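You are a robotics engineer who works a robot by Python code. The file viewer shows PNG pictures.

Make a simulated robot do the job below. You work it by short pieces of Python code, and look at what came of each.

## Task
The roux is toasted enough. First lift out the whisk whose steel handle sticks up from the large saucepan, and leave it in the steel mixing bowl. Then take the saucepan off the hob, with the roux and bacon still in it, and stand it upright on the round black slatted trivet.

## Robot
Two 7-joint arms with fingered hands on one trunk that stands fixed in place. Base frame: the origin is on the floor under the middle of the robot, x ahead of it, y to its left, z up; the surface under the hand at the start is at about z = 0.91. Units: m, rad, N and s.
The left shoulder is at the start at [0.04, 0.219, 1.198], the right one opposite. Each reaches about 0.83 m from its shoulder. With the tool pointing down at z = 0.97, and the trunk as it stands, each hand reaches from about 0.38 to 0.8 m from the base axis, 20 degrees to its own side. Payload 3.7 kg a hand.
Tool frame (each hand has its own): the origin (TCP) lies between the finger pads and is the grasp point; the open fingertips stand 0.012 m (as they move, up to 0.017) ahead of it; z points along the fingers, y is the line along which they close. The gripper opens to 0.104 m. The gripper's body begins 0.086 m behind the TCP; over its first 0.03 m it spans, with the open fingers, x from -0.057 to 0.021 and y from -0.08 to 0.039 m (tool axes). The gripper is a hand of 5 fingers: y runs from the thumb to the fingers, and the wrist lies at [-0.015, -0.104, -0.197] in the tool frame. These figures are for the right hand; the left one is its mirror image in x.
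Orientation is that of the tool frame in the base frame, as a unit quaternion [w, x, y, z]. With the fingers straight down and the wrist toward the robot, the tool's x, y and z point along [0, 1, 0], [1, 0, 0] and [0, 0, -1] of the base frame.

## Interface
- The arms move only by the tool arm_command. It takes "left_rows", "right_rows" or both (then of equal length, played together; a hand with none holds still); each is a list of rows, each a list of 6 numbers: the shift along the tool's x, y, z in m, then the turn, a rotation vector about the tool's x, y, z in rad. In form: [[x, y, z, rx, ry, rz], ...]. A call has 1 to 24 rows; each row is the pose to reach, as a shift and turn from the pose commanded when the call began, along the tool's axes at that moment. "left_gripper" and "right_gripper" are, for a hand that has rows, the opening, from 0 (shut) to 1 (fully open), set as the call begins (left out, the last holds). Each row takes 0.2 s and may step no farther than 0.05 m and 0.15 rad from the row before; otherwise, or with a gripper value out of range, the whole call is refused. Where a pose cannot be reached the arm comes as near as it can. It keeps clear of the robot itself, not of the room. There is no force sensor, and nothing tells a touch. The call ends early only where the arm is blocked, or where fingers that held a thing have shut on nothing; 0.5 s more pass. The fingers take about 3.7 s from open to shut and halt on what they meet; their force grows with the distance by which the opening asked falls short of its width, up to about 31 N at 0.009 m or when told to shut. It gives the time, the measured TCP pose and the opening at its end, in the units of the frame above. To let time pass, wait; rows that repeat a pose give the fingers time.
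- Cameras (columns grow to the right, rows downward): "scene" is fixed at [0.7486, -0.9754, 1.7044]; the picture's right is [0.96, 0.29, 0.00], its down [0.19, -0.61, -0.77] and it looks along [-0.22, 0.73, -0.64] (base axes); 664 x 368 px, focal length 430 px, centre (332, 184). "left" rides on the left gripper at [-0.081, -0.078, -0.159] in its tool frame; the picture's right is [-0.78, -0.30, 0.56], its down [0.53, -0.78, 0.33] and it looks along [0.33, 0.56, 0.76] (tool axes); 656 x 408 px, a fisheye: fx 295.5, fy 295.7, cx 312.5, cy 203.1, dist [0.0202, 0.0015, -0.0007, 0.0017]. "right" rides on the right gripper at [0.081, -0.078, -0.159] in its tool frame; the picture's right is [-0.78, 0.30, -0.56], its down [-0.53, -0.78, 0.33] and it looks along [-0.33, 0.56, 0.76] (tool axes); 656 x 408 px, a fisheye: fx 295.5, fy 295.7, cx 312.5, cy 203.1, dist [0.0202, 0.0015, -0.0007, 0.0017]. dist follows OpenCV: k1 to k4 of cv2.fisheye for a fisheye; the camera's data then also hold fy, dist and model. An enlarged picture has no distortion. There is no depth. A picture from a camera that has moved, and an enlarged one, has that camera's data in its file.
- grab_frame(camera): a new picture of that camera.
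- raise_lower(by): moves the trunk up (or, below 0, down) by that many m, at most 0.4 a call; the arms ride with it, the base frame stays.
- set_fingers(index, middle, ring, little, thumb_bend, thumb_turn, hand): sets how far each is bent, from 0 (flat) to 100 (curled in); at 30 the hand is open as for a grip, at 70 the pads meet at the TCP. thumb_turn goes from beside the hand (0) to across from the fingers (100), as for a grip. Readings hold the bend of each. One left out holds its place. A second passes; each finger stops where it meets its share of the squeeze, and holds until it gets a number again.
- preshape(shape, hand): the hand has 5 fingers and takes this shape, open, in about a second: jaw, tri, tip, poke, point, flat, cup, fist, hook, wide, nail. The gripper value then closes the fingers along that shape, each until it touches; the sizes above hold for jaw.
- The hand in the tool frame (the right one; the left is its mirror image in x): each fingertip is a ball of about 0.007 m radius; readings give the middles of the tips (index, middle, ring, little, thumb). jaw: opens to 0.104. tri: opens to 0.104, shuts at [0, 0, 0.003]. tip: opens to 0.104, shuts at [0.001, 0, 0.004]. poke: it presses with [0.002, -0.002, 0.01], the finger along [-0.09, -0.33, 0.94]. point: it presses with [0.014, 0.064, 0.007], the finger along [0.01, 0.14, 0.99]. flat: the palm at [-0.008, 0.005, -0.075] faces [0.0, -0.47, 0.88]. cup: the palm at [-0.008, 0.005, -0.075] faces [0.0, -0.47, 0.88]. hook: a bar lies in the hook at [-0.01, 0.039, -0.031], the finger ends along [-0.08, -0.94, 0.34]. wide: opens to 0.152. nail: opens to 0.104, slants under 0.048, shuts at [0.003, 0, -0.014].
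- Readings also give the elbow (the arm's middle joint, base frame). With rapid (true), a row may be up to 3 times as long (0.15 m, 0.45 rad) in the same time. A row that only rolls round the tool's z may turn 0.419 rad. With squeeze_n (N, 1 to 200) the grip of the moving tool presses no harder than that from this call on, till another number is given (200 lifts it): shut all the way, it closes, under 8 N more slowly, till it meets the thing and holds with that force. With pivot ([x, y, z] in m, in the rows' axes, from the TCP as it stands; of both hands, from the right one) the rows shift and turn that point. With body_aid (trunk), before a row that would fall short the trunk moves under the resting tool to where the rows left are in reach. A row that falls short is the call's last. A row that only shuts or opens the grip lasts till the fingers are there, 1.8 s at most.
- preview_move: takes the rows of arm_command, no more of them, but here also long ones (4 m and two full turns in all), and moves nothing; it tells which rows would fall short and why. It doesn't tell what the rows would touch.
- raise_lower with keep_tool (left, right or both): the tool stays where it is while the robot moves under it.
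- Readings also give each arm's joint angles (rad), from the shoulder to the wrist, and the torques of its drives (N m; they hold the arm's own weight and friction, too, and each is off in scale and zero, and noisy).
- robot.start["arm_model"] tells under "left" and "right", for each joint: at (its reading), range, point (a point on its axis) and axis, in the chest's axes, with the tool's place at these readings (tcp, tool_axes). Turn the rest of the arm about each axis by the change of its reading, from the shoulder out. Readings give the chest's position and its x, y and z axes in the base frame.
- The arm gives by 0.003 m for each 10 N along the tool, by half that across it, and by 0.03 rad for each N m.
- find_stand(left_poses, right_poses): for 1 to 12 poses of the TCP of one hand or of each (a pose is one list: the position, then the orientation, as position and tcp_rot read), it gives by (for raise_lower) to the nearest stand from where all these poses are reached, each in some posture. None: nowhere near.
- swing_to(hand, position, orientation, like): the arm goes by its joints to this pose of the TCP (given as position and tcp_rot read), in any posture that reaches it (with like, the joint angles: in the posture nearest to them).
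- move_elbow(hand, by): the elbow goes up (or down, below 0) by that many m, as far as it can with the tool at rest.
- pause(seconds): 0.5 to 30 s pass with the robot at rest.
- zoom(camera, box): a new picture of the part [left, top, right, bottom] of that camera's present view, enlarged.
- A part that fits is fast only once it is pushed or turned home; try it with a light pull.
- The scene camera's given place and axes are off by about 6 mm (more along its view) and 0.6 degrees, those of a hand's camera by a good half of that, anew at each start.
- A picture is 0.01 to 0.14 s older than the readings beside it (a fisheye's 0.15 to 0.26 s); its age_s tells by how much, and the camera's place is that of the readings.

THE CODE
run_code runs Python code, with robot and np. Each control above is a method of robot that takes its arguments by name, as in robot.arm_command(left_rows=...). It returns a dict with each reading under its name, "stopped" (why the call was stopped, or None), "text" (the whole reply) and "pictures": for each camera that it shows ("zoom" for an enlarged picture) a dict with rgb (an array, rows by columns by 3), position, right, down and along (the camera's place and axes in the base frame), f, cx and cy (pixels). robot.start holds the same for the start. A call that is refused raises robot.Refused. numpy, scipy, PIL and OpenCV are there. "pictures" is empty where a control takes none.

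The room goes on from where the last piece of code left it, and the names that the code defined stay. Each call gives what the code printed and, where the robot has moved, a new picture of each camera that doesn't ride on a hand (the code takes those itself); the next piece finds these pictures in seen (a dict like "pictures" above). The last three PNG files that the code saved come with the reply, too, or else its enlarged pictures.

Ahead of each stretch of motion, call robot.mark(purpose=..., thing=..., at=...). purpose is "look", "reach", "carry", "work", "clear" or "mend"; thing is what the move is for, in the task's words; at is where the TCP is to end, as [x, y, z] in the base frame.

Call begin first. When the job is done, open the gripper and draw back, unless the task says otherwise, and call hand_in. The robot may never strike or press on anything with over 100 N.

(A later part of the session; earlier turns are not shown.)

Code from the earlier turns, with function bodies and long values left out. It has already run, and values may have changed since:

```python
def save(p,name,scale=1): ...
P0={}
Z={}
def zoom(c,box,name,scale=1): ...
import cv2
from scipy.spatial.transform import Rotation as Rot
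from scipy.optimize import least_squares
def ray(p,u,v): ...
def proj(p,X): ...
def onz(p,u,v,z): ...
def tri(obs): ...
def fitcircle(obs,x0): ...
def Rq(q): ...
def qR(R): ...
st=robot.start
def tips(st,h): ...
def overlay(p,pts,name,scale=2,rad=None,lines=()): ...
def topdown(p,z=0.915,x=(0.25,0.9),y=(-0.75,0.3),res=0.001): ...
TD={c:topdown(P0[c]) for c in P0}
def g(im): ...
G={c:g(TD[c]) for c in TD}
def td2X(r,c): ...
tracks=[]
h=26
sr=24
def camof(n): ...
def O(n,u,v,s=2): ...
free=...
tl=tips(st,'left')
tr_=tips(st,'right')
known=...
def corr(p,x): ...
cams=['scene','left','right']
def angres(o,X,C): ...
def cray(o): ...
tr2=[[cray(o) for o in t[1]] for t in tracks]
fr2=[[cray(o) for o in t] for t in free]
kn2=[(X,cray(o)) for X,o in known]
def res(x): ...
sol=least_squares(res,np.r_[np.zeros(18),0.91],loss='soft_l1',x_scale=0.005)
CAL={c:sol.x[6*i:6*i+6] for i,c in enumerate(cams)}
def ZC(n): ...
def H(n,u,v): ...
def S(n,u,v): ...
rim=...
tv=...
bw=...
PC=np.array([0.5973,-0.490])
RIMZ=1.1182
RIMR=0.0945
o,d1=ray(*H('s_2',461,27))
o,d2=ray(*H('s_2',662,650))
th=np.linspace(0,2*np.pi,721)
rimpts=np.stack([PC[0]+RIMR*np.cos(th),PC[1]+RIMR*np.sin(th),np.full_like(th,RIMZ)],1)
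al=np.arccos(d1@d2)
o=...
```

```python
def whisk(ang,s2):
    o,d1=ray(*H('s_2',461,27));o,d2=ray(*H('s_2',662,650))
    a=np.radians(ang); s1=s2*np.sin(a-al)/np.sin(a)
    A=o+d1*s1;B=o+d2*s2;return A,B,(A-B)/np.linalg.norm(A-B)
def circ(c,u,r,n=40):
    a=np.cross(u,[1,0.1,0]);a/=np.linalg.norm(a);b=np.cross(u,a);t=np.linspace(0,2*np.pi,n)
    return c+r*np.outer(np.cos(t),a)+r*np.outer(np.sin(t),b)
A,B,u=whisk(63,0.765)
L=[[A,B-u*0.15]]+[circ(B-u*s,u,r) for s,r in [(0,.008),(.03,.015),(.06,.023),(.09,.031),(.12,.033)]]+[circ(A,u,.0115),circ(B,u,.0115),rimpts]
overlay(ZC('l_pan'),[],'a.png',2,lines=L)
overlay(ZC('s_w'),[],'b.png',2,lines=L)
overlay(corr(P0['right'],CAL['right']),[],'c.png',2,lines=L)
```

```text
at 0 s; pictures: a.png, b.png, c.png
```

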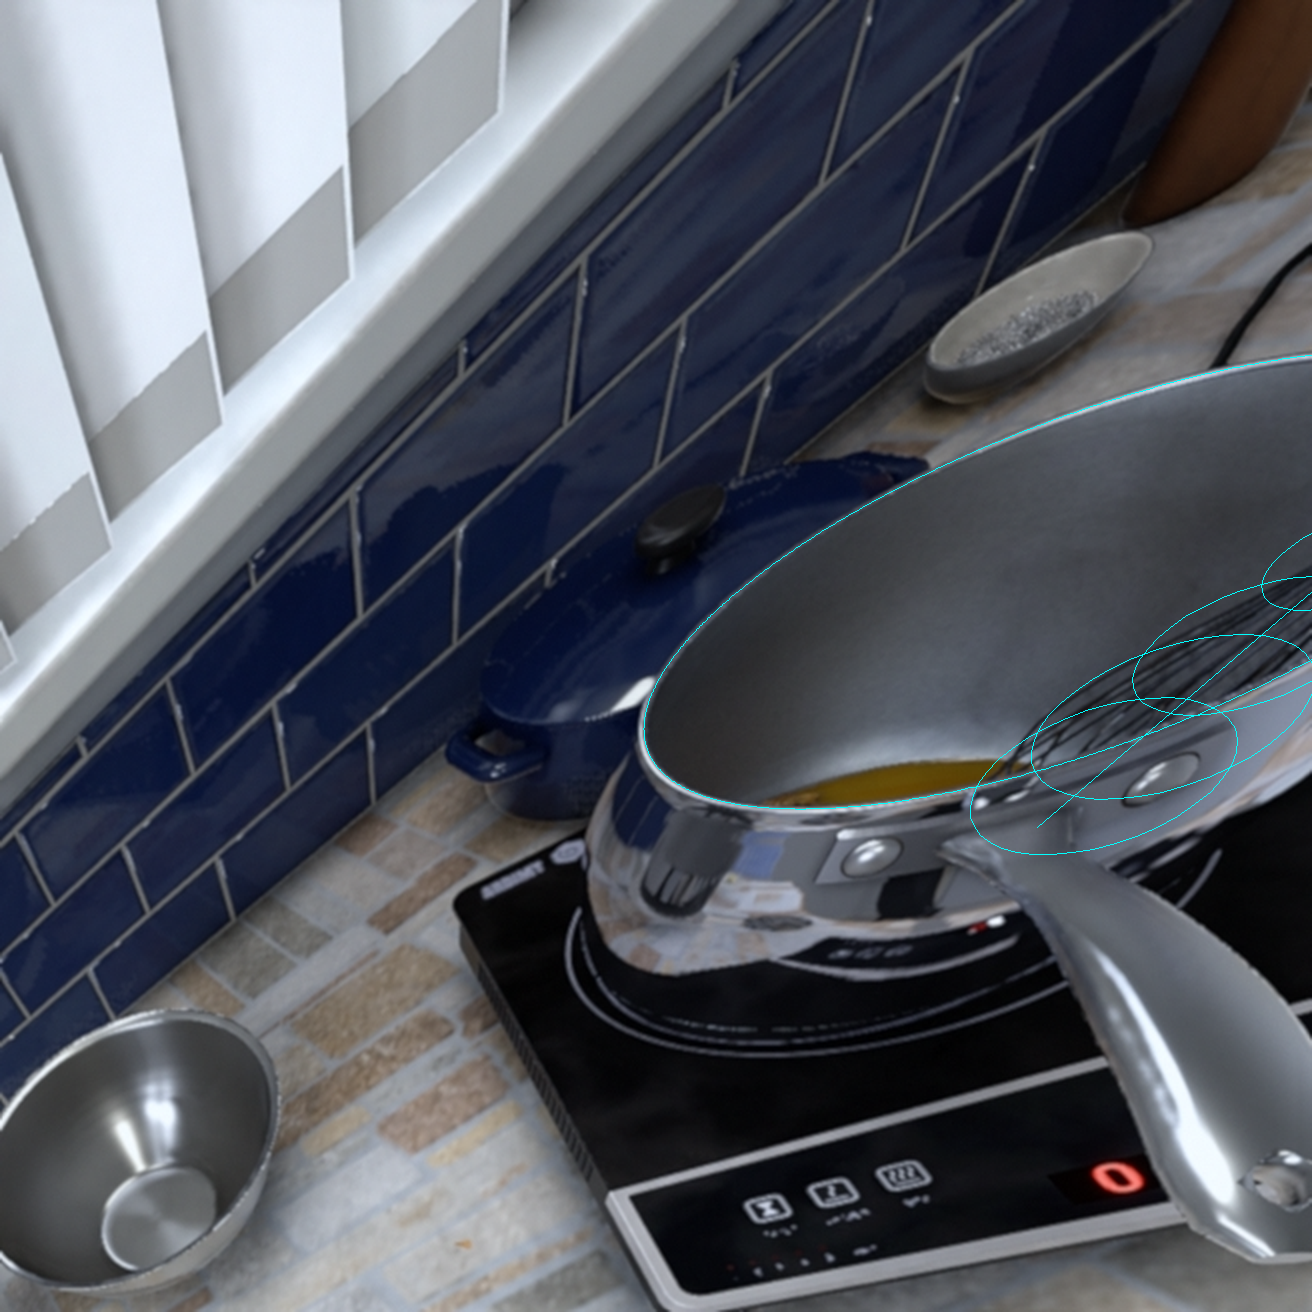

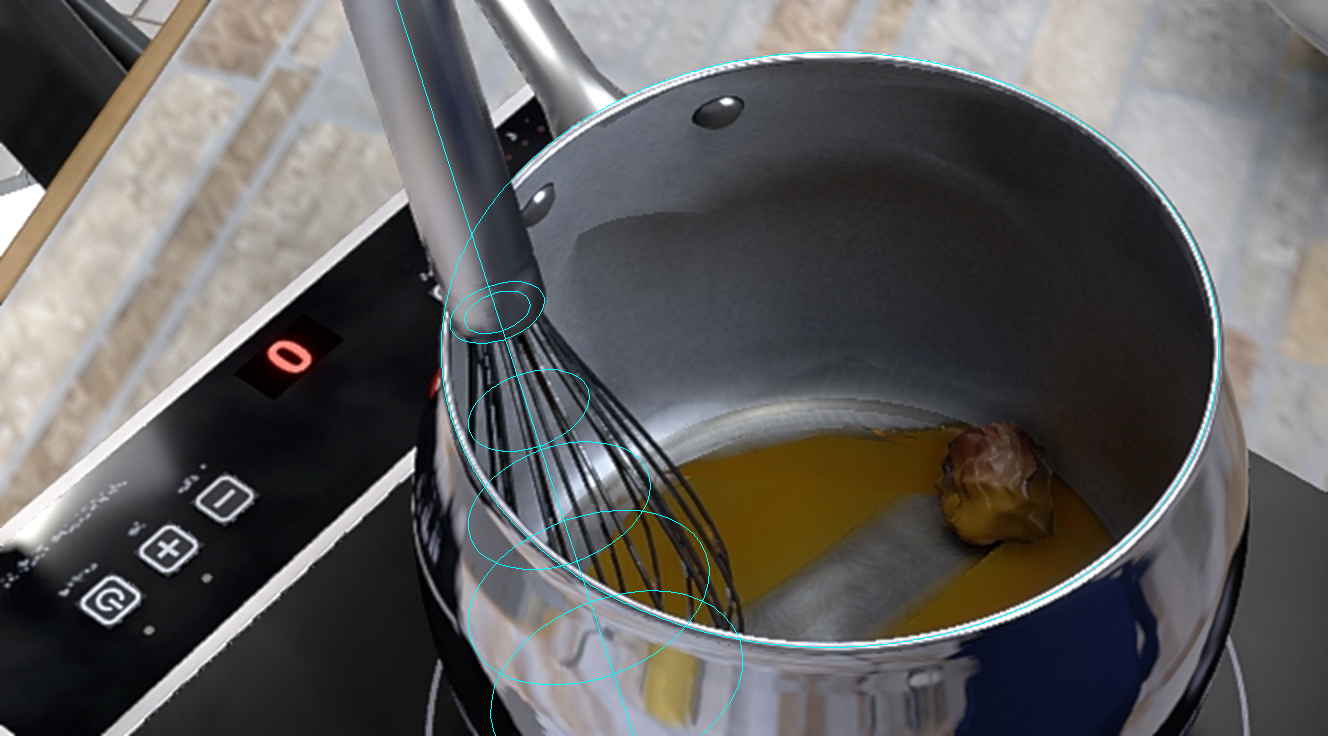

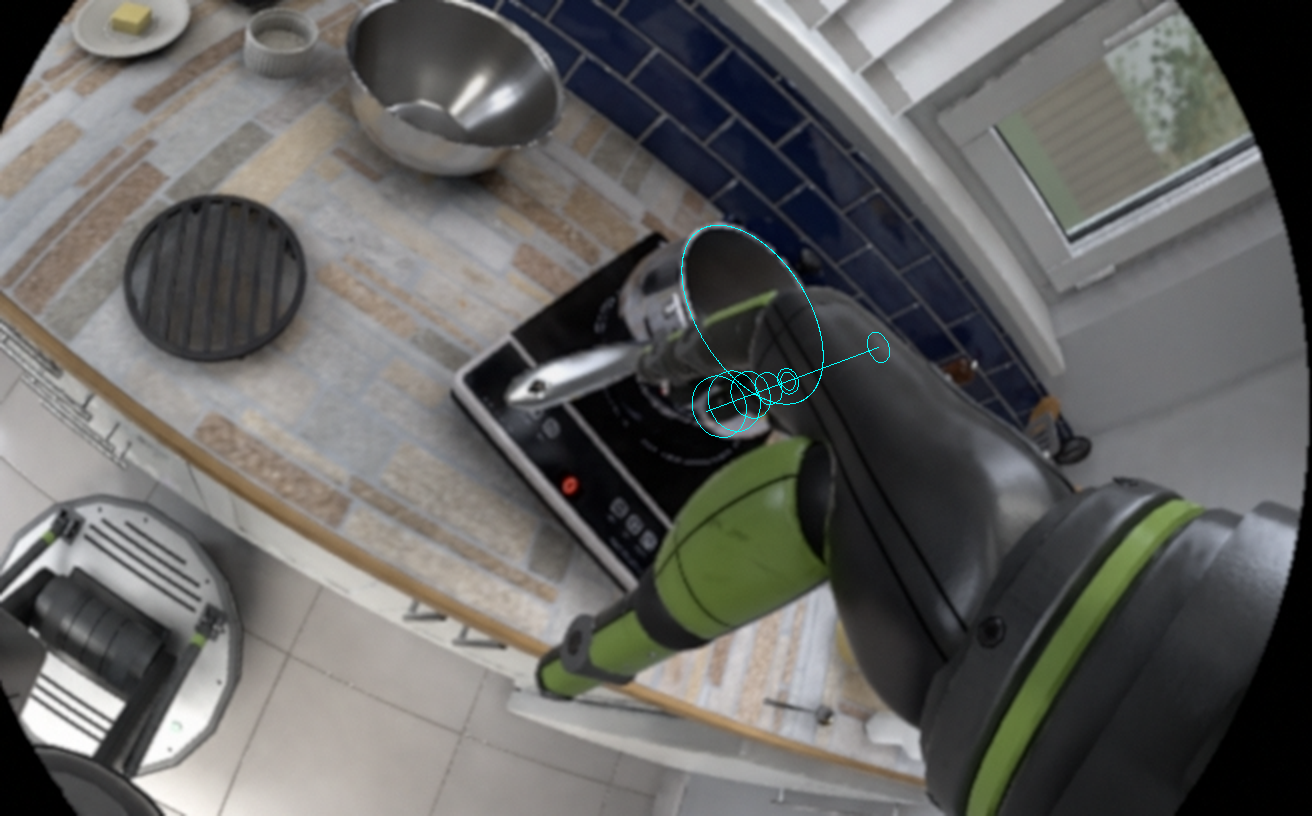

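```python
AM=st['arm_model']
CH=np.array(st['chest position']);CA=np.array(st['chest axes']).T
def fk(h,q):
    m=AM[h];R=np.eye(3);t=np.zeros(3);pts=[]
    for i in range(7):
        p=np.array(m['point'][i]);a=np.array(m['axis'][i])
        pts.append(R@p+t)
        Ri=Rot.from_rotvec(a/np.linalg.norm(a)*(q[i]-m['at'][i])).as_matrix()
        t=t+R@(p-Ri@p);R=R@Ri
    P=R@np.array(m['tcp'])+t;T=R@np.array(m['tool_axes']).T
    return CH+CA@P,CA@T,CH+np.array(pts)@CA.T
def ik(h,P,R,q0,w=0.01):
    lo,hi=np.array(AM[h]['range']).T
    def f(q):
        p,r,_=fk(h,q);return np.r_[(p-P)*3,Rot.from_matrix(R.T@r).as_rotvec(),w*(q-q0)]
    s=least_squares(f,np.clip(q0,lo+.021,hi-.021),bounds=(lo+.02,hi-.02))
    return s.x,np.linalg.norm(s.fun[:3])/3,np.linalg.norm(s.fun[3:6])
qr0=np.array(st['right_joint angles']);print(fk('right',qr0))
hd=np.array([0.372,-0.3251])-PC;print(np.linalg.norm(hd),np.degrees(np.arctan2(hd[1],hd[0])));hd/=np.linalg.norm(hd)
HD=np.r_[hd,0];HN=np.cross([0,0,1],HD);PC3=np.r_[PC,0]
def onplane(p,u,v,off=0):
    o,d=ray(p,u,v);X=o+d*((PC3-o)@HN+off)/(d@HN);return np.array([(X-PC3)@HD,X[2]])
# silhouettes
sil={'s_1':[(333,145),(370,205),(420,265),(470,325),(520,385),(590,462),(470,120),(520,172),(570,225),(620,282),(670,350),(720,422),(770,500),(820,580),(870,665),(700,595),(750,665),(790,725)],
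 's_2':[(660,225),(700,290),(730,340),(750,180),(790,245)],
 'r_h':[(300,683),(400,635),(500,600),(600,568),(700,540),(800,513),(900,493),(1000,480),(1100,472),(340,926),(450,903),(560,872),(700,822),(820,772),(920,730),(1020,682)],
 'l_pan':[(1030,915),(1060,970),(1090,1030),(1120,1090),(1150,1155),(1100,865),(1150,890),(1200,920),(1250,960),(1295,1010)]}
from scipy.interpolate import CubicSpline
ks=np.array([0.11,0.15,0.19,0.23,0.275])
ss=np.linspace(0.10,0.29,191)
rays=[ray(*H(n,*uv)) for n in sil for uv in sil[n]]
def hres(x):
    zc=CubicSpline(ks,x[:5])(ss);a=CubicSpline(ks,x[5:10])(ss);b=CubicSpline(ks,x[10:15])(ss);off=x[15]+x[16]*(ss-0.19)
    out=[]
    for o,d in rays:
        t=(ss-(o-PC3)@HD)/(d@HD);X=o+np.outer(t,d)
        n=(X-PC3)@HN-off;z=X[:,2]-zc
        e=np.sqrt((n/a)**2+(z/b)**2);i=e.argmin()
        out.append((e[i]-1)*np.hypot(n[i],z[i])/e[i])
    return np.r_[out,0.1*np.diff(x[5:10],2),0.1*np.diff(x[10:15],2),0.1*x[15],0.01*x[16]]
hs=least_squares(hres,np.r_[1.105,1.12,1.13,1.137,1.14,[.012]*5,[.008]*5,0,0],x_scale=0.002,diff_step=None)
print(hs.x[:15].reshape(3,5),hs.x[15:],abs(hs.fun).max())
hz=CubicSpline(ks,hs.x[:5]);ha=CubicSpline(ks,hs.x[5:10]);hb=CubicSpline(ks,hs.x[10:15])
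print('tip',onplane(*H('r_h',205,858)))
print('rivet in',[onz(*H('s_2',*uv),1.099) for uv in [(1002,343),(727,484)]])
```

```text
(array([ 0.2647, -0.3327,  1.2773]), array([[ 0.0007,  1.    ,  0.001 ],
       [ 1.    , -0.0007, -0.0013],
       [-0.0013,  0.001 , -1.    ]]), array([[ 0.0393, -0.1517,  1.1993],
       [ 0.0393, -0.2202,  1.1993],
       [ 0.0182, -0.3085,  1.2279],
       [-0.0194, -0.5121,  1.3107],
       [ 0.0398, -0.469 ,  1.3725],
       [ 0.1601, -0.3474,  1.4745],
       [ 0.1933, -0.3474,  1.4306]]))
0.2791990329496147 143.7991178722429
[[1.0965 1.1152 1.1281 1.1353 1.1403]
 [0.0109 0.0092 0.0117 0.0135 0.0123]
 [0.0026 0.0051 0.0077 0.0082 0.0084]] [0.0002 0.0034] 0.0006999373693753326
tip [0.2949 1.1347]
rivet in [array([ 0.5408, -0.4125,  1.099 ]), array([ 0.5074, -0.4583,  1.099 ])]
at 0 s; pictures: none, as the robot has not moved
```

```python
def unit(v): v=np.array(v,float);return v/np.linalg.norm(v)
def hv(deg,el=0): a=np.radians(deg);e=np.radians(el);return np.array([np.cos(a)*np.cos(e),np.sin(a)*np.cos(e),np.sin(e)])
def frame_xz(x,z):
    x=unit(x);z=np.array(z,float);z=unit(z-(z@x)*x);return np.stack([x,np.cross(z,x),z],1)
def rx(d): return Rot.from_euler('x',d,degrees=True).as_matrix()
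def ry(d): return Rot.from_euler('y',d,degrees=True).as_matrix()
def rz(d): return Rot.from_euler('z',d,degrees=True).as_matrix()
WA,WB,WU=whisk(62,0.763);print(WA,WB,WU)
BC=np.array([0.7293,-0.1066,0]);TC=np.array([0.418,-0.050,0])
SH=np.array([0.0393,-0.2202,1.1993])
def info(name,P,R,q0):
    q,e1,e2=ik('right',P,R,q0);_,_,pts=fk('right',q)
    w=P+R@[-0.015,-0.104,-0.197]
    print(name,'P',P,'q',np.round(q,2),'err',round(e1,4),round(e2,3),'elbow',np.round(pts[3],2),'wrist',np.round(w,3),round(np.linalg.norm(w-SH),3),'cam',np.round(P+R@[.081,-.078,-.159],2))
    return q
for h in [10,30,50]:
    Rg=frame_xz(WU,hv(h));Pg=WA-0.03*WU
    qg=info('grasp%d'%h,Pg,Rg,qr0)
    info(' pre',Pg-0.08*Rg[:,2],Rg,qr0)
    info(' lift',Pg+[0.03,0.02,0.17],Rg,qg)
for hb_ in [90,105,120,135]:
  for roll in [0,12]:
    x=hv(hb_,28);Rb=frame_xz(x,[0,0,-1])@rx(-roll)
    head=BC-0.05*hv(hb_)+[0,0,0.958];Pb=head+x*0.205
    info('bowl %d %d'%(hb_,roll),Pb,Rb,qg)
    print('   ',robot.find_stand(right_poses=[list(Pb)+qR(Rb)])['text'])
```

```text
[ 0.4979 -0.5137  1.2466] [ 0.5259 -0.5263  1.1369] [-0.2458  0.11    0.9631]
grasp10 P [ 0.5052 -0.517   1.2177] q [ 0.5   0.15  0.79  2.02 -2.61  0.78 -2.13] err 0.0001 0.0 elbow [ 0.2  -0.28  0.93] wrist [ 0.303 -0.458  1.144] 0.359 cam [ 0.32 -0.46  1.25]
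 pre P [ 0.4289 -0.5333  1.2001] q [ 0.35  0.16  0.99  2.16 -2.38  0.88 -2.18] err 0.0001 0.0 elbow [ 0.16 -0.29  0.91] wrist [ 0.227 -0.474  1.126] 0.324 cam [ 0.24 -0.48  1.23]
 lift P [ 0.5352 -0.497   1.3877] q [ 0.76  0.74  0.31  1.91 -2.84  0.99 -1.39] err 0.0069 0.037 elbow [ 0.21 -0.44  1.05] wrist [ 0.333 -0.438  1.314] 0.383 cam [ 0.35 -0.44  1.42]
grasp30 P [ 0.5052 -0.517   1.2177] q [ 0.53  1.81 -0.89  1.82 -1.19 -0.66 -1.9 ] err 0.0002 0.0 elbow [ 0.02 -0.53  1.26] wrist [ 0.293 -0.534  1.15 ] 0.407 cam [ 0.31 -0.53  1.25]
 pre P [ 0.4382 -0.5589  1.2054] q [ 0.72  1.96 -1.24  1.82 -1.44 -0.78 -1.6 ] err 0.0002 0.0 elbow [-0.02 -0.52  1.28] wrist [ 0.226 -0.576  1.138] 0.407 cam [ 0.25 -0.57  1.24]
 lift P [ 0.5352 -0.497   1.3877] q [ 0.15  2.13 -0.3   1.73 -0.87 -0.45 -1.83] err 0.0001 0.0 elbow [ 0.03 -0.49  1.36] wrist [ 0.323 -0.514  1.32 ] 0.426 cam [ 0.34 -0.51  1.42]
grasp50 P [ 0.5052 -0.517   1.2177] q [ 0.17  1.81 -0.59  1.51 -1.98 -0.75 -1.09] err 0.0002 0.001 elbow [ 0.04 -0.53  1.27] wrist [ 0.309 -0.607  1.162] 0.473 cam [ 0.33 -0.58  1.26]
 pre P [ 0.4551 -0.5791  1.212 ] q [ 2.95  2.06 -2.38  1.38 -0.7   0.78 -2.98] err 0.0034 0.011 elbow [ 0.03 -0.51  1.06] wrist [ 0.258 -0.669  1.157] 0.501 cam [ 0.28 -0.65  1.26]
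 lift P [ 0.5352 -0.497   1.3877] q [-0.03  2.15 -0.27  1.41 -1.91 -0.66 -0.76] err 0.0 0.0 elbow [ 0.06 -0.49  1.37] wrist [ 0.339 -0.587  1.332] 0.492 cam [ 0.36 -0.56  1.43]
bowl 90 0 P [0.7293 0.0244 1.0542] q [-1.13  2.55  1.02  1.55 -1.65  0.43 -1.82] err 0.1494 0.136 elbow [ 0.29 -0.38  1.31] wrist [ 0.625 -0.081  1.221] 0.603 cam [0.65 0.02 1.23]
    by: None
bowl 90 12 P [0.7293 0.0244 1.0542] q [-1.13  2.55  1.    1.62 -2.16  0.44 -1.35] err 0.1426 0.1 elbow [ 0.29 -0.38  1.31] wrist [ 0.587 -0.069  1.198] 0.568 cam [0.62 0.03 1.22]
    by: 0.0
bowl 105 0 P [0.6954 0.0199 1.0542] q [-1.13  2.55  1.01  1.53 -1.23  0.39 -2.39] err 0.1284 0.132 elbow [ 0.29 -0.38  1.31] wrist [ 0.622 -0.109  1.221] 0.594 cam [ 0.62 -0.    1.23]
    by: None
bowl 105 12 P [0.6954 0.0199 1.0542] q [-1.13  2.55  0.98  1.6  -1.83  0.28 -1.81] err 0.1158 0.077 elbow [ 0.29 -0.38  1.3 ] wrist [ 0.582 -0.107  1.198] 0.554 cam [ 0.59 -0.    1.22]
    by: 0.0
bowl 120 0 P [0.6638 0.0069 1.0542] q [-1.13  2.55  0.99  1.49 -0.79  0.46 -2.98] err 0.1108 0.139 elbow [ 0.29 -0.38  1.31] wrist [ 0.627 -0.137  1.221] 0.594 cam [ 0.6  -0.03  1.23]
    by: None
bowl 120 12 P [0.6638 0.0069 1.0542] q [-1.13  2.55  0.95  1.55 -0.9   0.24 -2.87] err 0.093 0.081 elbow [ 0.29 -0.38  1.3 ] wrist [ 0.587 -0.146  1.198] 0.553 cam [ 0.57 -0.04  1.22]
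    by: 0.0
bowl 135 0 P [ 0.6367 -0.014   1.0542] q [-1.13  2.55  0.74  1.48 -2.84 -0.48 -1.06] err 0.0986 0.306 elbow [ 0.29 -0.39  1.3 ] wrist [ 0.638 -0.162  1.221] 0.602 cam [ 0.58 -0.07  1.23]
    by: None
bowl 135 12 P [ 0.6367 -0.014   1.0542] q [-1.13  2.55  0.79  1.5  -2.84 -0.37 -1.05] err 0.0778 0.169 elbow [ 0.29 -0.39  1.3 ] wrist [ 0.602 -0.181  1.198] 0.564 cam [ 0.56 -0.09  1.22]
    by: 0.0
at 0 s; pictures: scene
```

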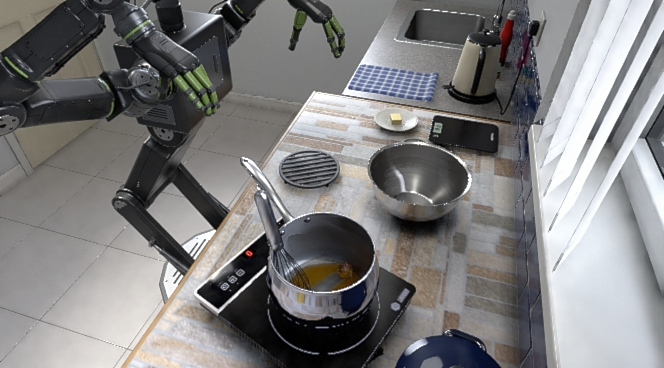

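```python
CMD={h:(np.array(st[h+'_position']),Rq(st[h+'_tcp_rot'])) for h in ['left','right']}
def rows_for(h,poses,base=None):
    P0_,R0_=base or CMD[h]
    return [list(map(float,np.r_[R0_.T@(np.array(P)-P0_),Rot.from_matrix(R0_.T@R).as_rotvec()])) for P,R in poses]
def prev(poses,h='right'):
    r=robot.preview_move(**{h+'_rows':rows_for(h,poses)});return r
# pan grip guess
def pan_grip(s=0.165,slope=18,roll=0):
    x=-hv(143.8,slope);R=frame_xz(x,[0,0,-1])@rx(roll)
    c=PC3+HD*s+[0,0,float(hz(s))]
    return c-R@np.array([-0.015,0.012,-0.05]),R
Pp,Rp=pan_grip()
def pan_move(P,R,dpsi,c,dz):
    Rz=rz(dpsi);return np.array([c[0],c[1],dz])+Rz@(P-PC3),Rz@R
for h,hb_,roll in [(30,105,12),(45,105,12),(30,90,15),(50,90,15)]:
    Rg=frame_xz(WU,hv(h));Pg=WA-0.03*WU
    x=hv(hb_,28);Rb=frame_xz(x,[0,0,-1])@rx(-roll)
    head=BC-0.05*hv(hb_)+[0,0,0.958];Pb=head+x*0.205
    seq=[(Pg-0.08*Rg[:,2],Rg),(Pg,Rg),(Pg+[0.04,0.02,0.18],Rg),(Pb+[-0.03,-0.02,0.15],Rb),(Pb,Rb),(Pb+[-0.05,-0.1,0.12],Rb),(Pp+[0,0,0.12],Rp),(Pp,Rp),pan_move(Pp,Rp,50,(0.52,-0.27),0.03),pan_move(Pp,Rp,105,TC,-0.043)]
    r=prev(seq);print(h,hb_,roll,r['text'])
print(r.keys())
```

```text
30 105 12 right hand would fall short: row 7, 8 (row 7: joint 3, 6 at its end (1 is at the shoulder); short by 0.036 m and 0.279 rad; another posture of the arm reaches the last pose; with body_aid the robot looks for a place from which the rows are in reach)
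right fingertips at the last pose, as now bent (base frame): [[0.403, -0.217, 1.023], [0.398, -0.232, 1.028], [0.392, -0.246, 1.037], [0.387, -0.254, 1.059], [0.292, -0.179, 1.026]]
45 105 12 right hand would fall short: row 7, 8 (row 7: joint 3, 6 at its end (1 is at the shoulder); short by 0.037 m and 0.279 rad; another posture of the arm reaches the last pose; with body_aid the robot looks for a place from which the rows are in reach)
right fingertips at the last pose, as now bent (base frame): [[0.403, -0.217, 1.023], [0.398, -0.232, 1.028], [0.392, -0.246, 1.037], [0.387, -0.254, 1.059], [0.292, -0.179, 1.026]]
30 90 15 right hand would fall short: row 7, 8 (row 7: joint 3, 6 at its end (1 is at the shoulder); short by 0.042 m and 0.262 rad; another posture of the arm reaches the last pose; with body_aid the robot looks for a place from which the rows are in reach)
right fingertips at the last pose, as now bent (base frame): [[0.403, -0.217, 1.023], [0.398, -0.232, 1.028], [0.392, -0.246, 1.037], [0.387, -0.254, 1.059], [0.292, -0.179, 1.026]]
50 90 15 right hand would fall short: row 7, 8 (row 7: joint 3, 6 at its end (1 is at the shoulder); short by 0.043 m and 0.262 rad; another posture of the arm reaches the last pose; with body_aid the robot looks for a place from which the rows are in reach)
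right fingertips at the last pose, as now bent (base frame): [[0.403, -0.217, 1.023], [0.398, -0.232, 1.028], [0.392, -0.246, 1.037], [0.387, -0.254, 1.059], [0.292, -0.179, 1.026]]
dict_keys(['stopped', 'text', 'right hand would fall short', 'right fingertips at the last pose, as now bent (base frame)', 'pictures'])
at 0 s; pictures: scene
```

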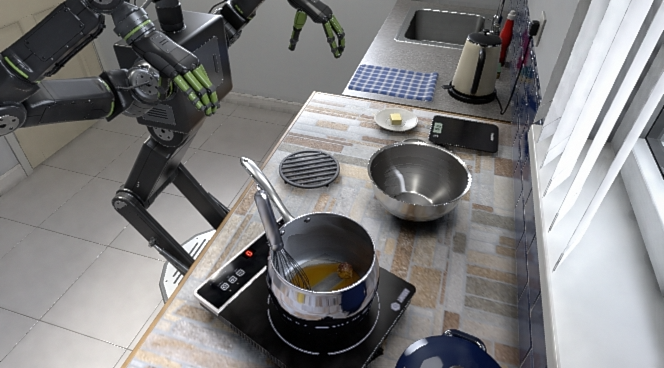

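```python
from scipy.spatial.transform import RotationSpline, Slerp
from scipy.interpolate import PchipInterpolator
def path(way,dp=0.04,dr=0.12,ramp=3,nmin=2):
    Ps=np.array([w[0] for w in way]);Rs=Rot.from_matrix(np.array([w[1] for w in way]))
    seg=[max(np.linalg.norm(Ps[i+1]-Ps[i])/dp,(Rs[i].inv()*Rs[i+1]).magnitude()/dr,1e-3) for i in range(len(way)-1)]
    k=np.r_[0,np.cumsum(seg)]
    fp=PchipInterpolator(k,Ps);Rm=Rs.mean();fr_=PchipInterpolator(k,(Rm.inv()*Rs).as_rotvec());fr=lambda t:Rm*Rot.from_rotvec(fr_(t))
    t=np.linspace(0,k[-1],600);P=fp(t);R=fr(t)
    c=np.r_[0,np.cumsum(np.maximum(np.linalg.norm(np.diff(P,axis=0),axis=1)/dp,(R[:-1].inv()*R[1:]).magnitude()/dr))]
    n=nmin
    while True:
        v=np.array([min(1,(i+1)/(ramp+.5),(n-i)/(ramp+.5)) for i in range(n)])
        if v.sum()>=c[-1]: break
        n+=1
    tt=np.interp(np.cumsum(v)/v.sum()*c[-1],c,t)
    return [(fp(a),fr(a).as_matrix()) for a in tt]
LAST=dict(st)
def show(r,hs=('right',)):
    print('t',r['t'],'stopped',r['stopped'])
    for h in hs:
        for k in ['position','tcp_rot','gripper_width','bend','fingertips','joint angles','joint torques','elbow']: print(' ',h,k,r.get(h+'_'+k))
        P,R=CMD[h];print('  err',np.array(r[h+'_position'])-P,Rot.from_matrix(R.T@Rq(r[h+'_tcp_rot'])).as_rotvec())
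def go(right=None,left=None,**kw):
    global LAST
    n=len(right or left)
    for i in range(0,n,24):
        a=dict(kw)
        if right: a['right_rows']=rows_for('right',right[i:i+24])
        if left: a['left_rows']=rows_for('left',left[i:i+24])
        r=robot.arm_command(**a);LAST=r
        if right: CMD['right']=right[i:i+24][-1]
        if left: CMD['left']=left[i:i+24][-1]
        if r['stopped'] or 'short' in r['text']: print('!!',r['text']);break
    return r
def pan_grip2(s=0.165,slope=18,roll=0,c_tool=(-0.015,0.002,-0.066)):
    x=hv(143.8,slope);R=frame_xz(x,[0,0,-1])@rx(-roll)
    c=PC3+HD*s+[0,0,float(hz(s))]
    return c-R@np.array(c_tool),R
h,hb_,roll=40,105,13
Rg=frame_xz(WU,hv(h));Pg=WA-0.03*WU
x=hv(hb_,28);Rb=frame_xz(x,[0,0,-1])@rx(-roll)
head=BC-0.05*hv(hb_)+[0,0,0.958];Pb=head+x*0.205
for rl in [0,15,28]:
  for dpsi in [-30,-50]:
    Pp,Rp=pan_grip2(roll=rl)
    seq=[(Pg-0.08*Rg[:,2],Rg),(Pg,Rg),(Pg+[0.04,0.02,0.18],Rg),(Pb+[-0.03,-0.02,0.15],Rb),(Pb,Rb),(Pb+[-0.05,-0.1,0.12],Rb),(Pp+[0,0,0.12],Rp),(Pp,Rp),pan_move(Pp,Rp,dpsi/2,(0.50,-0.27),0.03),pan_move(Pp,Rp,dpsi,TC,-0.043)]
    r=prev(seq);print(rl,dpsi,Pp+Rp@[-0.015,-0.104,-0.197],r['text'])
pre=(Pg-0.075*Rg[:,2],Rg)
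p1=path([CMD['right'],pre],dp=0.04,dr=0.13);print(len(p1))
tp=np.array(st['right_fingertips'])
for P,R in p1:
    T=P+tp@R.T
    print(P,np.round(np.linalg.norm(np.cross(T-WB,WU),axis=1),3),np.round(P+R@[-0.015,-0.104,-0.197],2))
print(prev(p1)['text'])
```

```text
0 -30 [ 0.4342 -0.502   1.2454] right hand would fall short: row 7, 8, 9 (row 7: joint 7 at its end (1 is at the shoulder); short by 0.186 m and 0.436 rad; another posture of the arm reaches the last pose; with body_aid the robot looks for a place from which the rows are in reach)
right fingertips at the last pose, as now bent (base frame): [[0.386, 0.162, 1.021], [0.394, 0.148, 1.015], [0.401, 0.132, 1.013], [0.407, 0.112, 1.027], [0.282, 0.109, 1.02]]
0 -50 [ 0.4342 -0.502   1.2454] right hand would fall short: row 7, 8, 9 (row 7: joint 7 at its end (1 is at the shoulder); short by 0.186 m and 0.436 rad; another posture of the arm reaches the last pose; with body_aid the robot looks for a place from which the rows are in reach)
right fingertips at the last pose, as now bent (base frame): [[0.461, 0.16, 1.021], [0.463, 0.144, 1.015], [0.464, 0.127, 1.013], [0.463, 0.107, 1.027], [0.344, 0.146, 1.02]]
15 -30 [ 0.4084 -0.5206  1.215 ] right hand would fall short: row 7, 8, 9 (row 7: joint 7 at its end (1 is at the shoulder); short by 0.169 m and 0.349 rad; another posture of the arm reaches the last pose; with body_aid the robot looks for a place from which the rows are in reach)
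right fingertips at the last pose, as now bent (base frame): [[0.403, 0.163, 1.037], [0.411, 0.149, 1.031], [0.417, 0.133, 1.03], [0.418, 0.112, 1.042], [0.298, 0.121, 1.007]]
15 -50 [ 0.4084 -0.5206  1.215 ] right hand would fall short: row 7, 8, 9 (row 7: joint 7 at its end (1 is at the shoulder); short by 0.169 m and 0.349 rad; another posture of the arm reaches the last pose; with body_aid the robot looks for a place from which the rows are in reach)
right fingertips at the last pose, as now bent (base frame): [[0.477, 0.156, 1.037], [0.479, 0.14, 1.031], [0.479, 0.123, 1.03], [0.474, 0.102, 1.042], [0.364, 0.152, 1.007]]
28 -30 [ 0.389  -0.5297  1.1835] right hand would fall short: row 7, 8, 9 (row 7: joint 7 at its end (1 is at the shoulder); short by 0.155 m and 0.314 rad; another posture of the arm reaches the last pose; with body_aid the robot looks for a place from which the rows are in reach)
right fingertips at the last pose, as now bent (base frame): [[0.414, 0.162, 1.054], [0.422, 0.148, 1.048], [0.427, 0.132, 1.046], [0.425, 0.11, 1.057], [0.315, 0.131, 1.0]]
28 -50 [ 0.389  -0.5297  1.1835] right hand would fall short: row 7, 8, 9 (row 7: joint 7 at its end (1 is at the shoulder); short by 0.155 m and 0.314 rad; another posture of the arm reaches the last pose; with body_aid the robot looks for a place from which the rows are in reach)
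right fingertips at the last pose, as now bent (base frame): [[0.487, 0.151, 1.054], [0.49, 0.135, 1.048], [0.489, 0.118, 1.046], [0.479, 0.098, 1.057], [0.383, 0.155, 1.0]]
17
[ 0.2689 -0.3373  1.2725] [0.236 0.224 0.211 0.198 0.319] [ 0.16 -0.36  1.47]
[ 0.2762 -0.3466  1.27  ] [0.223 0.212 0.2   0.188 0.311] [ 0.16 -0.38  1.46]
[ 0.2871 -0.3605  1.2661] [0.205 0.195 0.184 0.173 0.297] [ 0.16 -0.4   1.45]
[ 0.2999 -0.3767  1.2616] [0.184 0.175 0.165 0.156 0.281] [ 0.16 -0.43  1.43]
[ 0.3127 -0.3929  1.2572] [0.163 0.155 0.147 0.14  0.266] [ 0.16 -0.46  1.41]
[ 0.3254 -0.4091  1.2527] [0.142 0.136 0.13  0.126 0.25 ] [ 0.17 -0.49  1.39]
[ 0.3382 -0.4253  1.2482] [0.122 0.117 0.113 0.114 0.234] [ 0.17 -0.51  1.37]
[ 0.351  -0.4415  1.2437] [0.102 0.099 0.098 0.103 0.217] [ 0.17 -0.53  1.34]
[ 0.3638 -0.4577  1.2392] [0.084 0.083 0.084 0.094 0.201] [ 0.18 -0.55  1.32]
[ 0.3766 -0.4739  1.2348] [0.068 0.069 0.074 0.089 0.185] [ 0.18 -0.57  1.29]
[ 0.3893 -0.4901  1.2303] [0.057 0.06  0.067 0.086 0.168] [ 0.19 -0.58  1.26]
[ 0.4021 -0.5064  1.2258] [0.052 0.056 0.065 0.087 0.152] [ 0.2  -0.59  1.24]
[ 0.4149 -0.5226  1.2213] [0.056 0.06  0.068 0.09  0.136] [ 0.21 -0.6   1.21]
[ 0.4277 -0.5388  1.2168] [0.066 0.069 0.076 0.096 0.12 ] [ 0.22 -0.61  1.19]
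[ 0.4386 -0.5527  1.213 ] [0.079 0.08  0.085 0.102 0.107] [ 0.23 -0.62  1.17]
[ 0.4459 -0.5619  1.2104] [0.088 0.088 0.092 0.107 0.099] [ 0.24 -0.62  1.15]
[ 0.4496 -0.5666  1.2092] [0.093 0.093 0.095 0.11  0.095] [ 0.24 -0.62  1.15]
every row is in reach
right fingertips at the last pose, as now bent (base frame): [[0.487, -0.607, 1.232], [0.492, -0.609, 1.216], [0.494, -0.613, 1.199], [0.482, -0.626, 1.182], [0.415, -0.521, 1.197]]
at 0 s; pictures: scene
```

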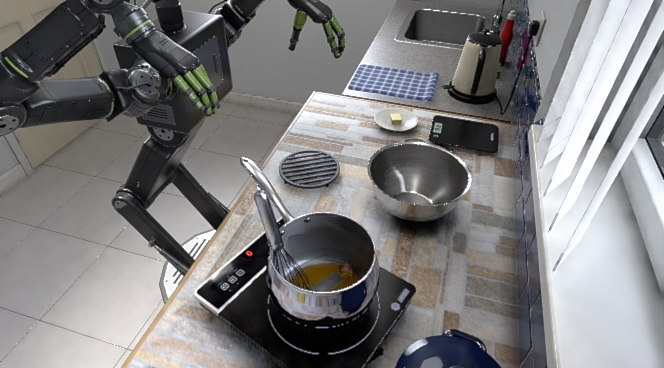

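```python
def sim(q,way,verbose=True):
    qs=[]
    for i in range(len(way)-1):
        for P,R in path([way[i],way[i+1]],dp=0.03,dr=0.1,ramp=0):
            q,e1,e2=ik('right',P,R,q);qs.append(np.r_[q,e1,e2])
        if verbose: print('  ',i+1,np.round(q,2),round(e1,3),np.round(fk('right',q)[2][3],2))
    qs=np.array(qs);print('  min',np.round(qs.min(0),2),'\n  max',np.round(qs.max(0),2),'maxstep',np.round(abs(np.diff(qs[:,:7],axis=0)).max(),2));return qs
Pp,Rp=pan_grip2(roll=20)
for h,tilt in [(40,12),(50,12),(30,12)]:
    Rg=frame_xz(WU,hv(h))@ry(-tilt);Pg=WA-0.03*WU
    pre=(Pg-0.075*Rg[:,2],Rg)
    x=hv(105,28);Rb=frame_xz(x,[0,0,-1])@rx(-14)@ry(-tilt)
    head=BC-0.05*hv(105)+[0,0,0.958];Pb=head+x*0.205
    for seed in [[0.5,0.9,0.2,1.9,1.5,-0.6,0.0],[0.5,0.5,0.5,1.9,1.2,-0.8,0.6]]:
        print(h,tilt,Rg[:,2])
        q=info('pre',*pre,np.array(seed))
        seq=[pre,(Pg,Rg),(Pg+[0.04,0.02,0.18],Rg),(Pb+[-0.03,-0.02,0.15],Rb),(Pb,Rb),(Pb+[-0.05,-0.1,0.12],Rb),(Pp+[0,0,0.12],Rp),(Pp,Rp),pan_move(Pp,Rp,-20,(0.50,-0.27),0.03),pan_move(Pp,Rp,-40,TC,-0.043)]
        sim(q,seq)
```

```text
40 12 [ 0.7772  0.623  -0.0887]
pre P [ 0.447  -0.5638  1.2244] q [ 0.12  0.84  0.92  1.68  1.51 -0.99  0.72] err 0.0001 0.0 elbow [ 0.07 -0.47  1.  ] wrist [ 0.23  -0.613  1.202] 0.437 cam [ 0.27 -0.59  1.3 ]
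   1 [ 0.21  0.81  0.68  1.73  1.35 -0.84  0.84] 0.0 [ 0.1  -0.46  1.  ]
   2 [ 0.96  1.09  0.1   1.52  1.21 -0.96  1.18] 0.0 [ 0.17 -0.5   1.13]
   3 [ 1.54  0.17 -0.87  1.12  0.89 -1.32  0.69] 0.0 [ 0.35 -0.26  1.2 ]
   4 [ 1.3   0.14 -0.96  1.06  0.76 -1.04  0.7 ] 0.0 [ 0.35 -0.25  1.13]
   5 [ 1.42  0.41 -0.83  1.37  0.95 -1.33  0.67] 0.0 [ 0.33 -0.33  1.17]
   6 [ 1.01  1.09 -0.23  1.42  2.   -1.67 -0.39] 0.0 [ 0.18 -0.5   1.14]
   7 [ 0.56  1.12 -0.11  1.51  2.02 -1.47 -0.62] 0.0 [ 0.13 -0.5   1.09]
   8 [ 0.78  0.82 -0.47  2.38  1.11 -1.28  0.73] 0.0 [ 0.21 -0.45  1.05]
   9 [ 0.86 -0.03 -1.19  2.09  0.02 -1.73  1.31] 0.0 [ 0.28 -0.19  1.  ]
  min [ 0.14 -0.03 -1.19  1.06  0.02 -1.73 -0.62  0.    0.  ] 
  max [ 1.54  1.14  0.84  2.42  2.02 -0.84  1.31  0.    0.  ] maxstep 0.18
40 12 [ 0.7772  0.623  -0.0887]
pre P [ 0.447  -0.5638  1.2244] q [ 0.31  0.73  0.95  1.68  1.37 -1.17  0.69] err 0.0 0.0 elbow [ 0.12 -0.44  0.99] wrist [ 0.23  -0.613  1.202] 0.437 cam [ 0.27 -0.59  1.3 ]
   1 [ 0.39  0.66  0.75  1.73  1.22 -1.05  0.77] 0.0 [ 0.14 -0.43  0.98]
   2 [ 1.02  0.9   0.26  1.52  1.06 -1.15  1.08] 0.0 [ 0.21 -0.47  1.12]
   3 [ 1.49  0.12 -0.75  1.12  0.79 -1.37  0.64] 0.0 [ 0.36 -0.25  1.19]
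   4 [ 1.25  0.1  -0.83  1.06  0.67 -1.09  0.63] 0.0 [ 0.34 -0.24  1.11]
   5 [ 1.35  0.35 -0.7   1.37  0.86 -1.4   0.61] 0.0 [ 0.34 -0.32  1.15]
   6 [ 0.97  0.98 -0.06  1.42  1.87 -1.78 -0.35] 0.0 [ 0.2  -0.48  1.12]
   7 [ 0.55  0.95  0.09  1.51  1.83 -1.64 -0.55] 0.0 [ 0.15 -0.48  1.05]
   8 [ 0.68  0.65 -0.31  2.38  1.06 -1.46  0.63] 0.0 [ 0.22 -0.41  1.01]
   9 [ 0.75 -0.08 -1.12  2.09 -0.06 -1.73  1.18] 0.0 [ 0.26 -0.18  0.98]
  min [ 0.33 -0.08 -1.12  1.06 -0.06 -1.78 -0.55  0.    0.  ] 
  max [ 1.49  0.98  0.88  2.42  1.87 -1.05  1.18  0.    0.  ] maxstep 0.15
50 12 [ 0.6638  0.7364 -0.1306]
pre P [ 0.4555 -0.5723  1.2275] q [ 0.2   0.96  0.83  1.44  1.74 -1.09  0.49] err 0.0 0.0 elbow [ 0.09 -0.49  1.04] wrist [ 0.249 -0.657  1.212] 0.485 cam [ 0.28 -0.62  1.31]
   1 [ 0.25  0.91  0.63  1.56  1.64 -0.93  0.6 ] 0.0 [ 0.1  -0.48  1.02]
   2 [ 1.09  1.11 -0.01  1.34  1.5  -1.01  0.9 ] 0.0 [ 0.17 -0.5   1.15]
   3 [ 1.56  0.18 -0.91  1.12  0.92 -1.29  0.71] 0.0 [ 0.35 -0.26  1.21]
   4 [ 1.32  0.15 -1.    1.06  0.79 -1.02  0.72] 0.0 [ 0.35 -0.25  1.13]
   5 [ 1.44  0.43 -0.88  1.37  0.98 -1.31  0.69] 0.0 [ 0.33 -0.34  1.17]
   6 [ 1.03  1.13 -0.3   1.42  2.04 -1.63 -0.41] 0.0 [ 0.17 -0.5   1.14]
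   7 [ 0.58  1.18 -0.2   1.51  2.09 -1.41 -0.65] 0.0 [ 0.12 -0.51  1.11]
   8 [ 0.82  0.88 -0.53  2.38  1.12 -1.22  0.76] 0.0 [ 0.2  -0.46  1.07]
   9 [ 0.9  -0.02 -1.22  2.09  0.05 -1.73  1.35] 0.0 [ 0.29 -0.2   1.01]
  min [ 0.21 -0.02 -1.22  1.06  0.05 -1.73 -0.65  0.    0.  ] 
  max [ 1.56  1.24  0.77  2.42  2.09 -0.9   1.35  0.    0.  ] maxstep 0.19
50 12 [ 0.6638  0.7364 -0.1306]
pre P [ 0.4555 -0.5723  1.2275] q [ 0.42  0.84  0.88  1.44  1.53 -1.29  0.51] err 0.0 0.0 elbow [ 0.13 -0.47  1.02] wrist [ 0.249 -0.657  1.212] 0.485 cam [ 0.28 -0.62  1.31]
   1 [ 0.46  0.73  0.73  1.56  1.42 -1.16  0.59] 0.0 [ 0.15 -0.44  1.  ]
   2 [ 1.13  0.93  0.21  1.34  1.28 -1.21  0.86] 0.0 [ 0.22 -0.48  1.14]
   3 [ 1.5   0.13 -0.76  1.12  0.8  -1.36  0.64] 0.0 [ 0.36 -0.25  1.19]
   4 [ 1.26  0.1  -0.85  1.06  0.68 -1.08  0.64] 0.0 [ 0.34 -0.24  1.11]
   5 [ 1.36  0.35 -0.71  1.37  0.87 -1.4   0.62] 0.0 [ 0.34 -0.32  1.15]
   6 [ 0.98  0.99 -0.08  1.42  1.89 -1.77 -0.35] 0.0 [ 0.19 -0.49  1.12]
   7 [ 0.55  0.97  0.07  1.51  1.85 -1.62 -0.56] 0.0 [ 0.15 -0.48  1.06]
   8 [ 0.69  0.67 -0.32  2.38  1.07 -1.44  0.64] 0.0 [ 0.21 -0.41  1.02]
   9 [ 0.77 -0.07 -1.13  2.09 -0.05 -1.73  1.19] 0.0 [ 0.26 -0.18  0.98]
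  min [ 0.43 -0.07 -1.13  1.06 -0.05 -1.77 -0.56  0.    0.  ] 
  max [ 1.5   1.    0.83  2.42  1.89 -1.08  1.19  0.    0.  ] maxstep 0.15
30 12 [ 0.8705  0.4896 -0.0496]
pre P [ 0.44   -0.5538  1.2214] q [ 0.17  0.67  0.95  1.9   1.18 -1.01  0.93] err 0.0001 0.0 elbow [ 0.09 -0.43  0.97] wrist [ 0.219 -0.566  1.194] 0.389 cam [ 0.26 -0.55  1.29]
   1 [ 0.3   0.63  0.72  1.88  0.98 -0.91  1.02] 0.0 [ 0.13 -0.42  0.97]
   2 [ 0.96  0.87  0.26  1.67  0.81 -1.13  1.31] 0.0 [ 0.21 -0.47  1.1 ]
   3 [ 1.49  0.12 -0.75  1.12  0.79 -1.37  0.64] 0.0 [ 0.36 -0.25  1.19]
   4 [ 1.25  0.1  -0.84  1.06  0.67 -1.08  0.64] 0.0 [ 0.34 -0.24  1.11]
   5 [ 1.36  0.35 -0.7   1.37  0.86 -1.4   0.61] 0.0 [ 0.34 -0.32  1.15]
   6 [ 0.97  0.98 -0.07  1.42  1.87 -1.78 -0.35] 0.0 [ 0.2  -0.48  1.12]
   7 [ 0.55  0.95  0.08  1.51  1.84 -1.63 -0.56] 0.0 [ 0.15 -0.48  1.05]
   8 [ 0.68  0.65 -0.31  2.38  1.06 -1.46  0.64] 0.0 [ 0.21 -0.41  1.01]
   9 [ 0.76 -0.08 -1.12  2.09 -0.06 -1.73  1.18] 0.0 [ 0.26 -0.18  0.98]
  min [ 0.21 -0.08 -1.12  1.06 -0.06 -1.78 -0.56  0.    0.  ] 
  max [ 1.49  0.99  0.87  2.42  1.87 -0.91  1.31  0.    0.  ] maxstep 0.15
30 12 [ 0.8705  0.4896 -0.0496]
pre P [ 0.44   -0.5538  1.2214] q [ 0.27  0.61  0.97  1.9   1.14 -1.11  0.88] err 0.0 0.0 elbow [ 0.12 -0.42  0.96] wrist [ 0.219 -0.566  1.194] 0.389 cam [ 0.26 -0.55  1.29]
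   1 [ 0.39  0.55  0.75  1.88  0.95 -1.01  0.94] 0.0 [ 0.15 -0.4   0.96]
   2 [ 1.    0.78  0.33  1.67  0.76 -1.2   1.23] 0.0 [ 0.24 -0.45  1.1 ]
   3 [ 1.47  0.1  -0.69  1.12  0.73 -1.4   0.61] 0.0 [ 0.36 -0.24  1.18]
   4 [ 1.23  0.07 -0.77  1.06  0.63 -1.11  0.6 ] 0.0 [ 0.34 -0.23  1.11]
   5 [ 1.33  0.31 -0.63  1.37  0.81 -1.44  0.58] 0.0 [ 0.34 -0.31  1.14]
   6 [ 0.97  0.92  0.01  1.42  1.81 -1.85 -0.33] 0.0 [ 0.21 -0.47  1.11]
   7 [ 0.57  0.87  0.16  1.51  1.76 -1.72 -0.54] 0.0 [ 0.16 -0.47  1.04]
   8 [ 0.65  0.56 -0.24  2.38  1.04 -1.55  0.58] 0.0 [ 0.22 -0.38  0.99]
   9 [ 0.7  -0.1  -1.09  2.09 -0.1  -1.72  1.12] 0.0 [ 0.25 -0.17  0.97]
  min [ 0.31 -0.1  -1.09  1.06 -0.1  -1.85 -0.54  0.    0.  ] 
  max [ 1.47  0.92  0.9   2.42  1.81 -1.01  1.23  0.    0.  ] maxstep 0.15
at 0 s; pictures: none, as the robot has not moved
```

```python
def ik_el(P,R,q0,ez):
    lo,hi=np.array(AM['right']['range']).T
    def f(q):
        p,r,pts=fk('right',q);return np.r_[(p-P)*3,Rot.from_matrix(R.T@r).as_rotvec(),0.003*(q-q0),0.5*(pts[3][2]-ez)]
    return least_squares(f,np.clip(q0,lo+.021,hi-.021),bounds=(lo+.02,hi-.02)).x
for h,tilt,ez in [(30,20,1.10),(30,20,1.16),(40,22,1.13),(20,25,1.15),(30,28,1.18)]:
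    Rg=frame_xz(WU,hv(h))@ry(-tilt);Pg=WA-0.03*WU
    pre=(Pg-0.075*Rg[:,2],Rg)
    x=hv(100,28);Rb=frame_xz(x,[0,0,-1])@rx(-14)@ry(-tilt)
    head=BC-0.05*hv(100)+[0,0,0.958];Pb=head+x*0.205
    q=ik_el(*pre,np.array([0.3,1.2,0.4,1.8,1.8,-0.7,0.5]),ez)
    print(h,tilt,ez,np.round(q,2),Pb+Rb@[-0.015,-0.104,-0.197])
    seq=[pre,(Pg,Rg),(Pg+[0.04,0.02,0.18],Rg),(Pb+[-0.03,-0.02,0.15],Rb),(Pb,Rb),(Pb+[-0.05,-0.1,0.12],Rb),(Pp+[0,0,0.12],Rp),(Pp,Rp),pan_move(Pp,Rp,-20,(0.50,-0.27),0.03),pan_move(Pp,Rp,-35,TC,-0.043)]
    sim(q,seq)
```

```text
30 20 1.1 [-0.74  1.1   1.2   1.93  1.26 -0.5   1.36] [ 0.5667 -0.0305  1.22  ]
   1 [-0.52  1.24  0.84  1.9   0.83 -0.44  1.79] 0.0 [ 0.01 -0.52  1.11]
   2 [-0.41  1.69  0.96  1.64  1.14 -0.64  1.79] 0.0 [ 0.07 -0.53  1.25]
   3 [-1.13  2.55  1.4   1.59  1.24 -0.89  1.16] 0.096 [ 0.29 -0.38  1.31]
   4 [-1.13  2.55  1.07  1.68  1.01 -0.62  1.46] 0.141 [ 0.29 -0.38  1.31]
   5 [-1.13  2.55  1.34  1.52  1.29 -0.91  1.08] 0.036 [ 0.29 -0.38  1.31]
   6 [-1.13  1.79  1.44  1.42  2.5  -1.33 -0.66] 0.0 [ 0.12 -0.53  1.23]
   7 [-1.13  1.74  1.07  1.51  2.64 -1.1  -0.97] 0.0 [ 0.11 -0.53  1.22]
   8 [-1.05  2.02  1.13  2.37  1.07 -0.56  1.19] 0.0 [ 0.18 -0.5   1.27]
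   9 [-1.13  2.55  1.14  2.42  0.53 -0.9   2.13] 0.125 [ 0.29 -0.38  1.31]
  min [-1.13  1.14  0.84  1.42  0.52 -1.33 -0.97  0.    0.  ] 
  max [-0.41  2.55  1.49  2.43  2.64 -0.44  2.13  0.14  0.16] maxstep 0.47
30 20 1.16 [-1.13  1.14  1.41  1.93  1.24 -0.31  1.51] [ 0.5667 -0.0305  1.22  ]
   1 [-0.82  1.3   1.05  1.9   0.7  -0.36  2.01] 0.0 [-0.   -0.53  1.15]
   2 [-0.7   1.68  1.28  1.64  1.13 -0.67  1.76] 0.0 [ 0.08 -0.53  1.24]
   3 [-1.13  2.55  1.4   1.59  1.24 -0.89  1.16] 0.096 [ 0.29 -0.38  1.31]
   4 [-1.13  2.55  1.07  1.68  1.01 -0.62  1.46] 0.141 [ 0.29 -0.38  1.31]
   5 [-1.13  2.55  1.34  1.52  1.29 -0.91  1.08] 0.036 [ 0.29 -0.38  1.31]
   6 [-1.13  1.79  1.44  1.42  2.5  -1.33 -0.66] 0.0 [ 0.12 -0.53  1.23]
   7 [-1.13  1.74  1.07  1.51  2.64 -1.1  -0.97] 0.0 [ 0.11 -0.53  1.22]
   8 [-1.05  2.02  1.13  2.37  1.07 -0.56  1.19] 0.0 [ 0.18 -0.5   1.27]
   9 [-1.13  2.55  1.14  2.42  0.53 -0.9   2.13] 0.125 [ 0.29 -0.38  1.31]
  min [-1.13  1.19  0.97  1.42  0.52 -1.33 -0.97  0.    0.  ] 
  max [-0.7   2.55  1.49  2.43  2.64 -0.33  2.13  0.14  0.16] maxstep 0.39
40 22 1.13 [-0.84  1.2   1.28  1.73  1.83 -0.54  0.8 ] [ 0.566  -0.0238  1.2214]
   1 [-0.93  1.34  1.16  1.77  1.56 -0.3   1.14] 0.0 [ 0.   -0.53  1.16]
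   2 [-0.76  1.7   1.37  1.49  1.55 -0.66  1.28] 0.0 [ 0.08 -0.53  1.24]
   3 [-1.13  2.55  1.4   1.6   1.22 -0.92  1.16] 0.099 [ 0.29 -0.38  1.31]
   4 [-1.13  2.55  1.08  1.68  1.01 -0.65  1.45] 0.144 [ 0.29 -0.38  1.31]
   5 [-1.13  2.55  1.35  1.54  1.27 -0.93  1.08] 0.039 [ 0.29 -0.38  1.31]
   6 [-1.13  1.79  1.44  1.42  2.5  -1.33 -0.66] 0.0 [ 0.12 -0.53  1.23]
   7 [-1.13  1.74  1.07  1.51  2.64 -1.1  -0.97] 0.0 [ 0.11 -0.53  1.22]
   8 [-1.05  2.02  1.13  2.37  1.07 -0.56  1.19] 0.0 [ 0.18 -0.5   1.27]
   9 [-1.13  2.55  1.14  2.42  0.53 -0.9   2.13] 0.125 [ 0.29 -0.38  1.31]
  min [-1.13  1.24  0.97  1.42  0.52 -1.33 -0.97  0.    0.  ] 
  max [-0.76  2.55  1.5   2.43  2.64 -0.3   2.13  0.14  0.16] maxstep 0.39
20 25 1.15 [-1.12  1.15  1.46  2.11  0.7  -0.61  2.08] [ 0.565  -0.0136  1.2231]
   1 [-1.07  1.37  1.25  2.02  0.39 -0.64  2.4 ] 0.0 [ 0.   -0.53  1.17]
   2 [-0.87  1.73  1.5   1.72  0.87 -0.94  2.  ] 0.0 [ 0.09 -0.53  1.24]
   3 [-1.13  2.55  1.41  1.61  1.2  -0.95  1.14] 0.104 [ 0.29 -0.38  1.31]
   4 [-1.13  2.55  1.09  1.69  1.   -0.69  1.43] 0.147 [ 0.29 -0.38  1.31]
   5 [-1.13  2.55  1.35  1.55  1.23 -0.97  1.08] 0.044 [ 0.29 -0.38  1.31]
   6 [-1.13  1.79  1.44  1.42  2.5  -1.33 -0.66] 0.0 [ 0.12 -0.53  1.23]
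   7 [-1.13  1.74  1.07  1.51  2.64 -1.1  -0.97] 0.0 [ 0.11 -0.53  1.22]
   8 [-1.05  2.02  1.13  2.37  1.07 -0.56  1.19] 0.0 [ 0.18 -0.5   1.27]
   9 [-1.13  2.55  1.14  2.42  0.53 -0.9   2.13] 0.125 [ 0.29 -0.38  1.31]
  min [-1.13  1.22  0.97  1.42  0.39 -1.33 -0.97  0.    0.  ] 
  max [-0.87  2.55  1.5   2.43  2.64 -0.45  2.4   0.15  0.18] maxstep 0.39
30 28 1.18 [-1.13  1.19  1.52  1.94  1.22 -0.54  1.5 ] [ 0.5642 -0.0034  1.2243]
   1 [-1.08  1.36  1.31  1.91  0.82 -0.49  1.91] 0.0 [-0.   -0.53  1.17]
   2 [-0.88  1.73  1.55  1.6   1.16 -0.86  1.63] 0.0 [ 0.09 -0.53  1.24]
   3 [-1.13  2.55  1.42  1.62  1.17 -0.99  1.13] 0.109 [ 0.29 -0.38  1.31]
   4 [-1.13  2.55  1.09  1.7   0.98 -0.73  1.41] 0.151 [ 0.29 -0.38  1.31]
   5 [-1.13  2.55  1.36  1.57  1.2  -1.01  1.08] 0.049 [ 0.29 -0.38  1.31]
   6 [-1.13  1.79  1.44  1.42  2.5  -1.33 -0.66] 0.0 [ 0.12 -0.53  1.23]
   7 [-1.13  1.74  1.07  1.51  2.64 -1.1  -0.97] 0.0 [ 0.11 -0.53  1.22]
   8 [-1.05  2.02  1.13  2.37  1.07 -0.56  1.19] 0.0 [ 0.18 -0.5   1.27]
   9 [-1.13  2.55  1.14  2.42  0.53 -0.9   2.13] 0.125 [ 0.29 -0.38  1.31]
  min [-1.13  1.24  0.97  1.42  0.52 -1.33 -0.97  0.    0.  ] 
  max [-0.88  2.55  1.55  2.43  2.64 -0.45  2.13  0.15  0.19] maxstep 0.39
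at 0 s; pictures: none, as the robot has not moved
```

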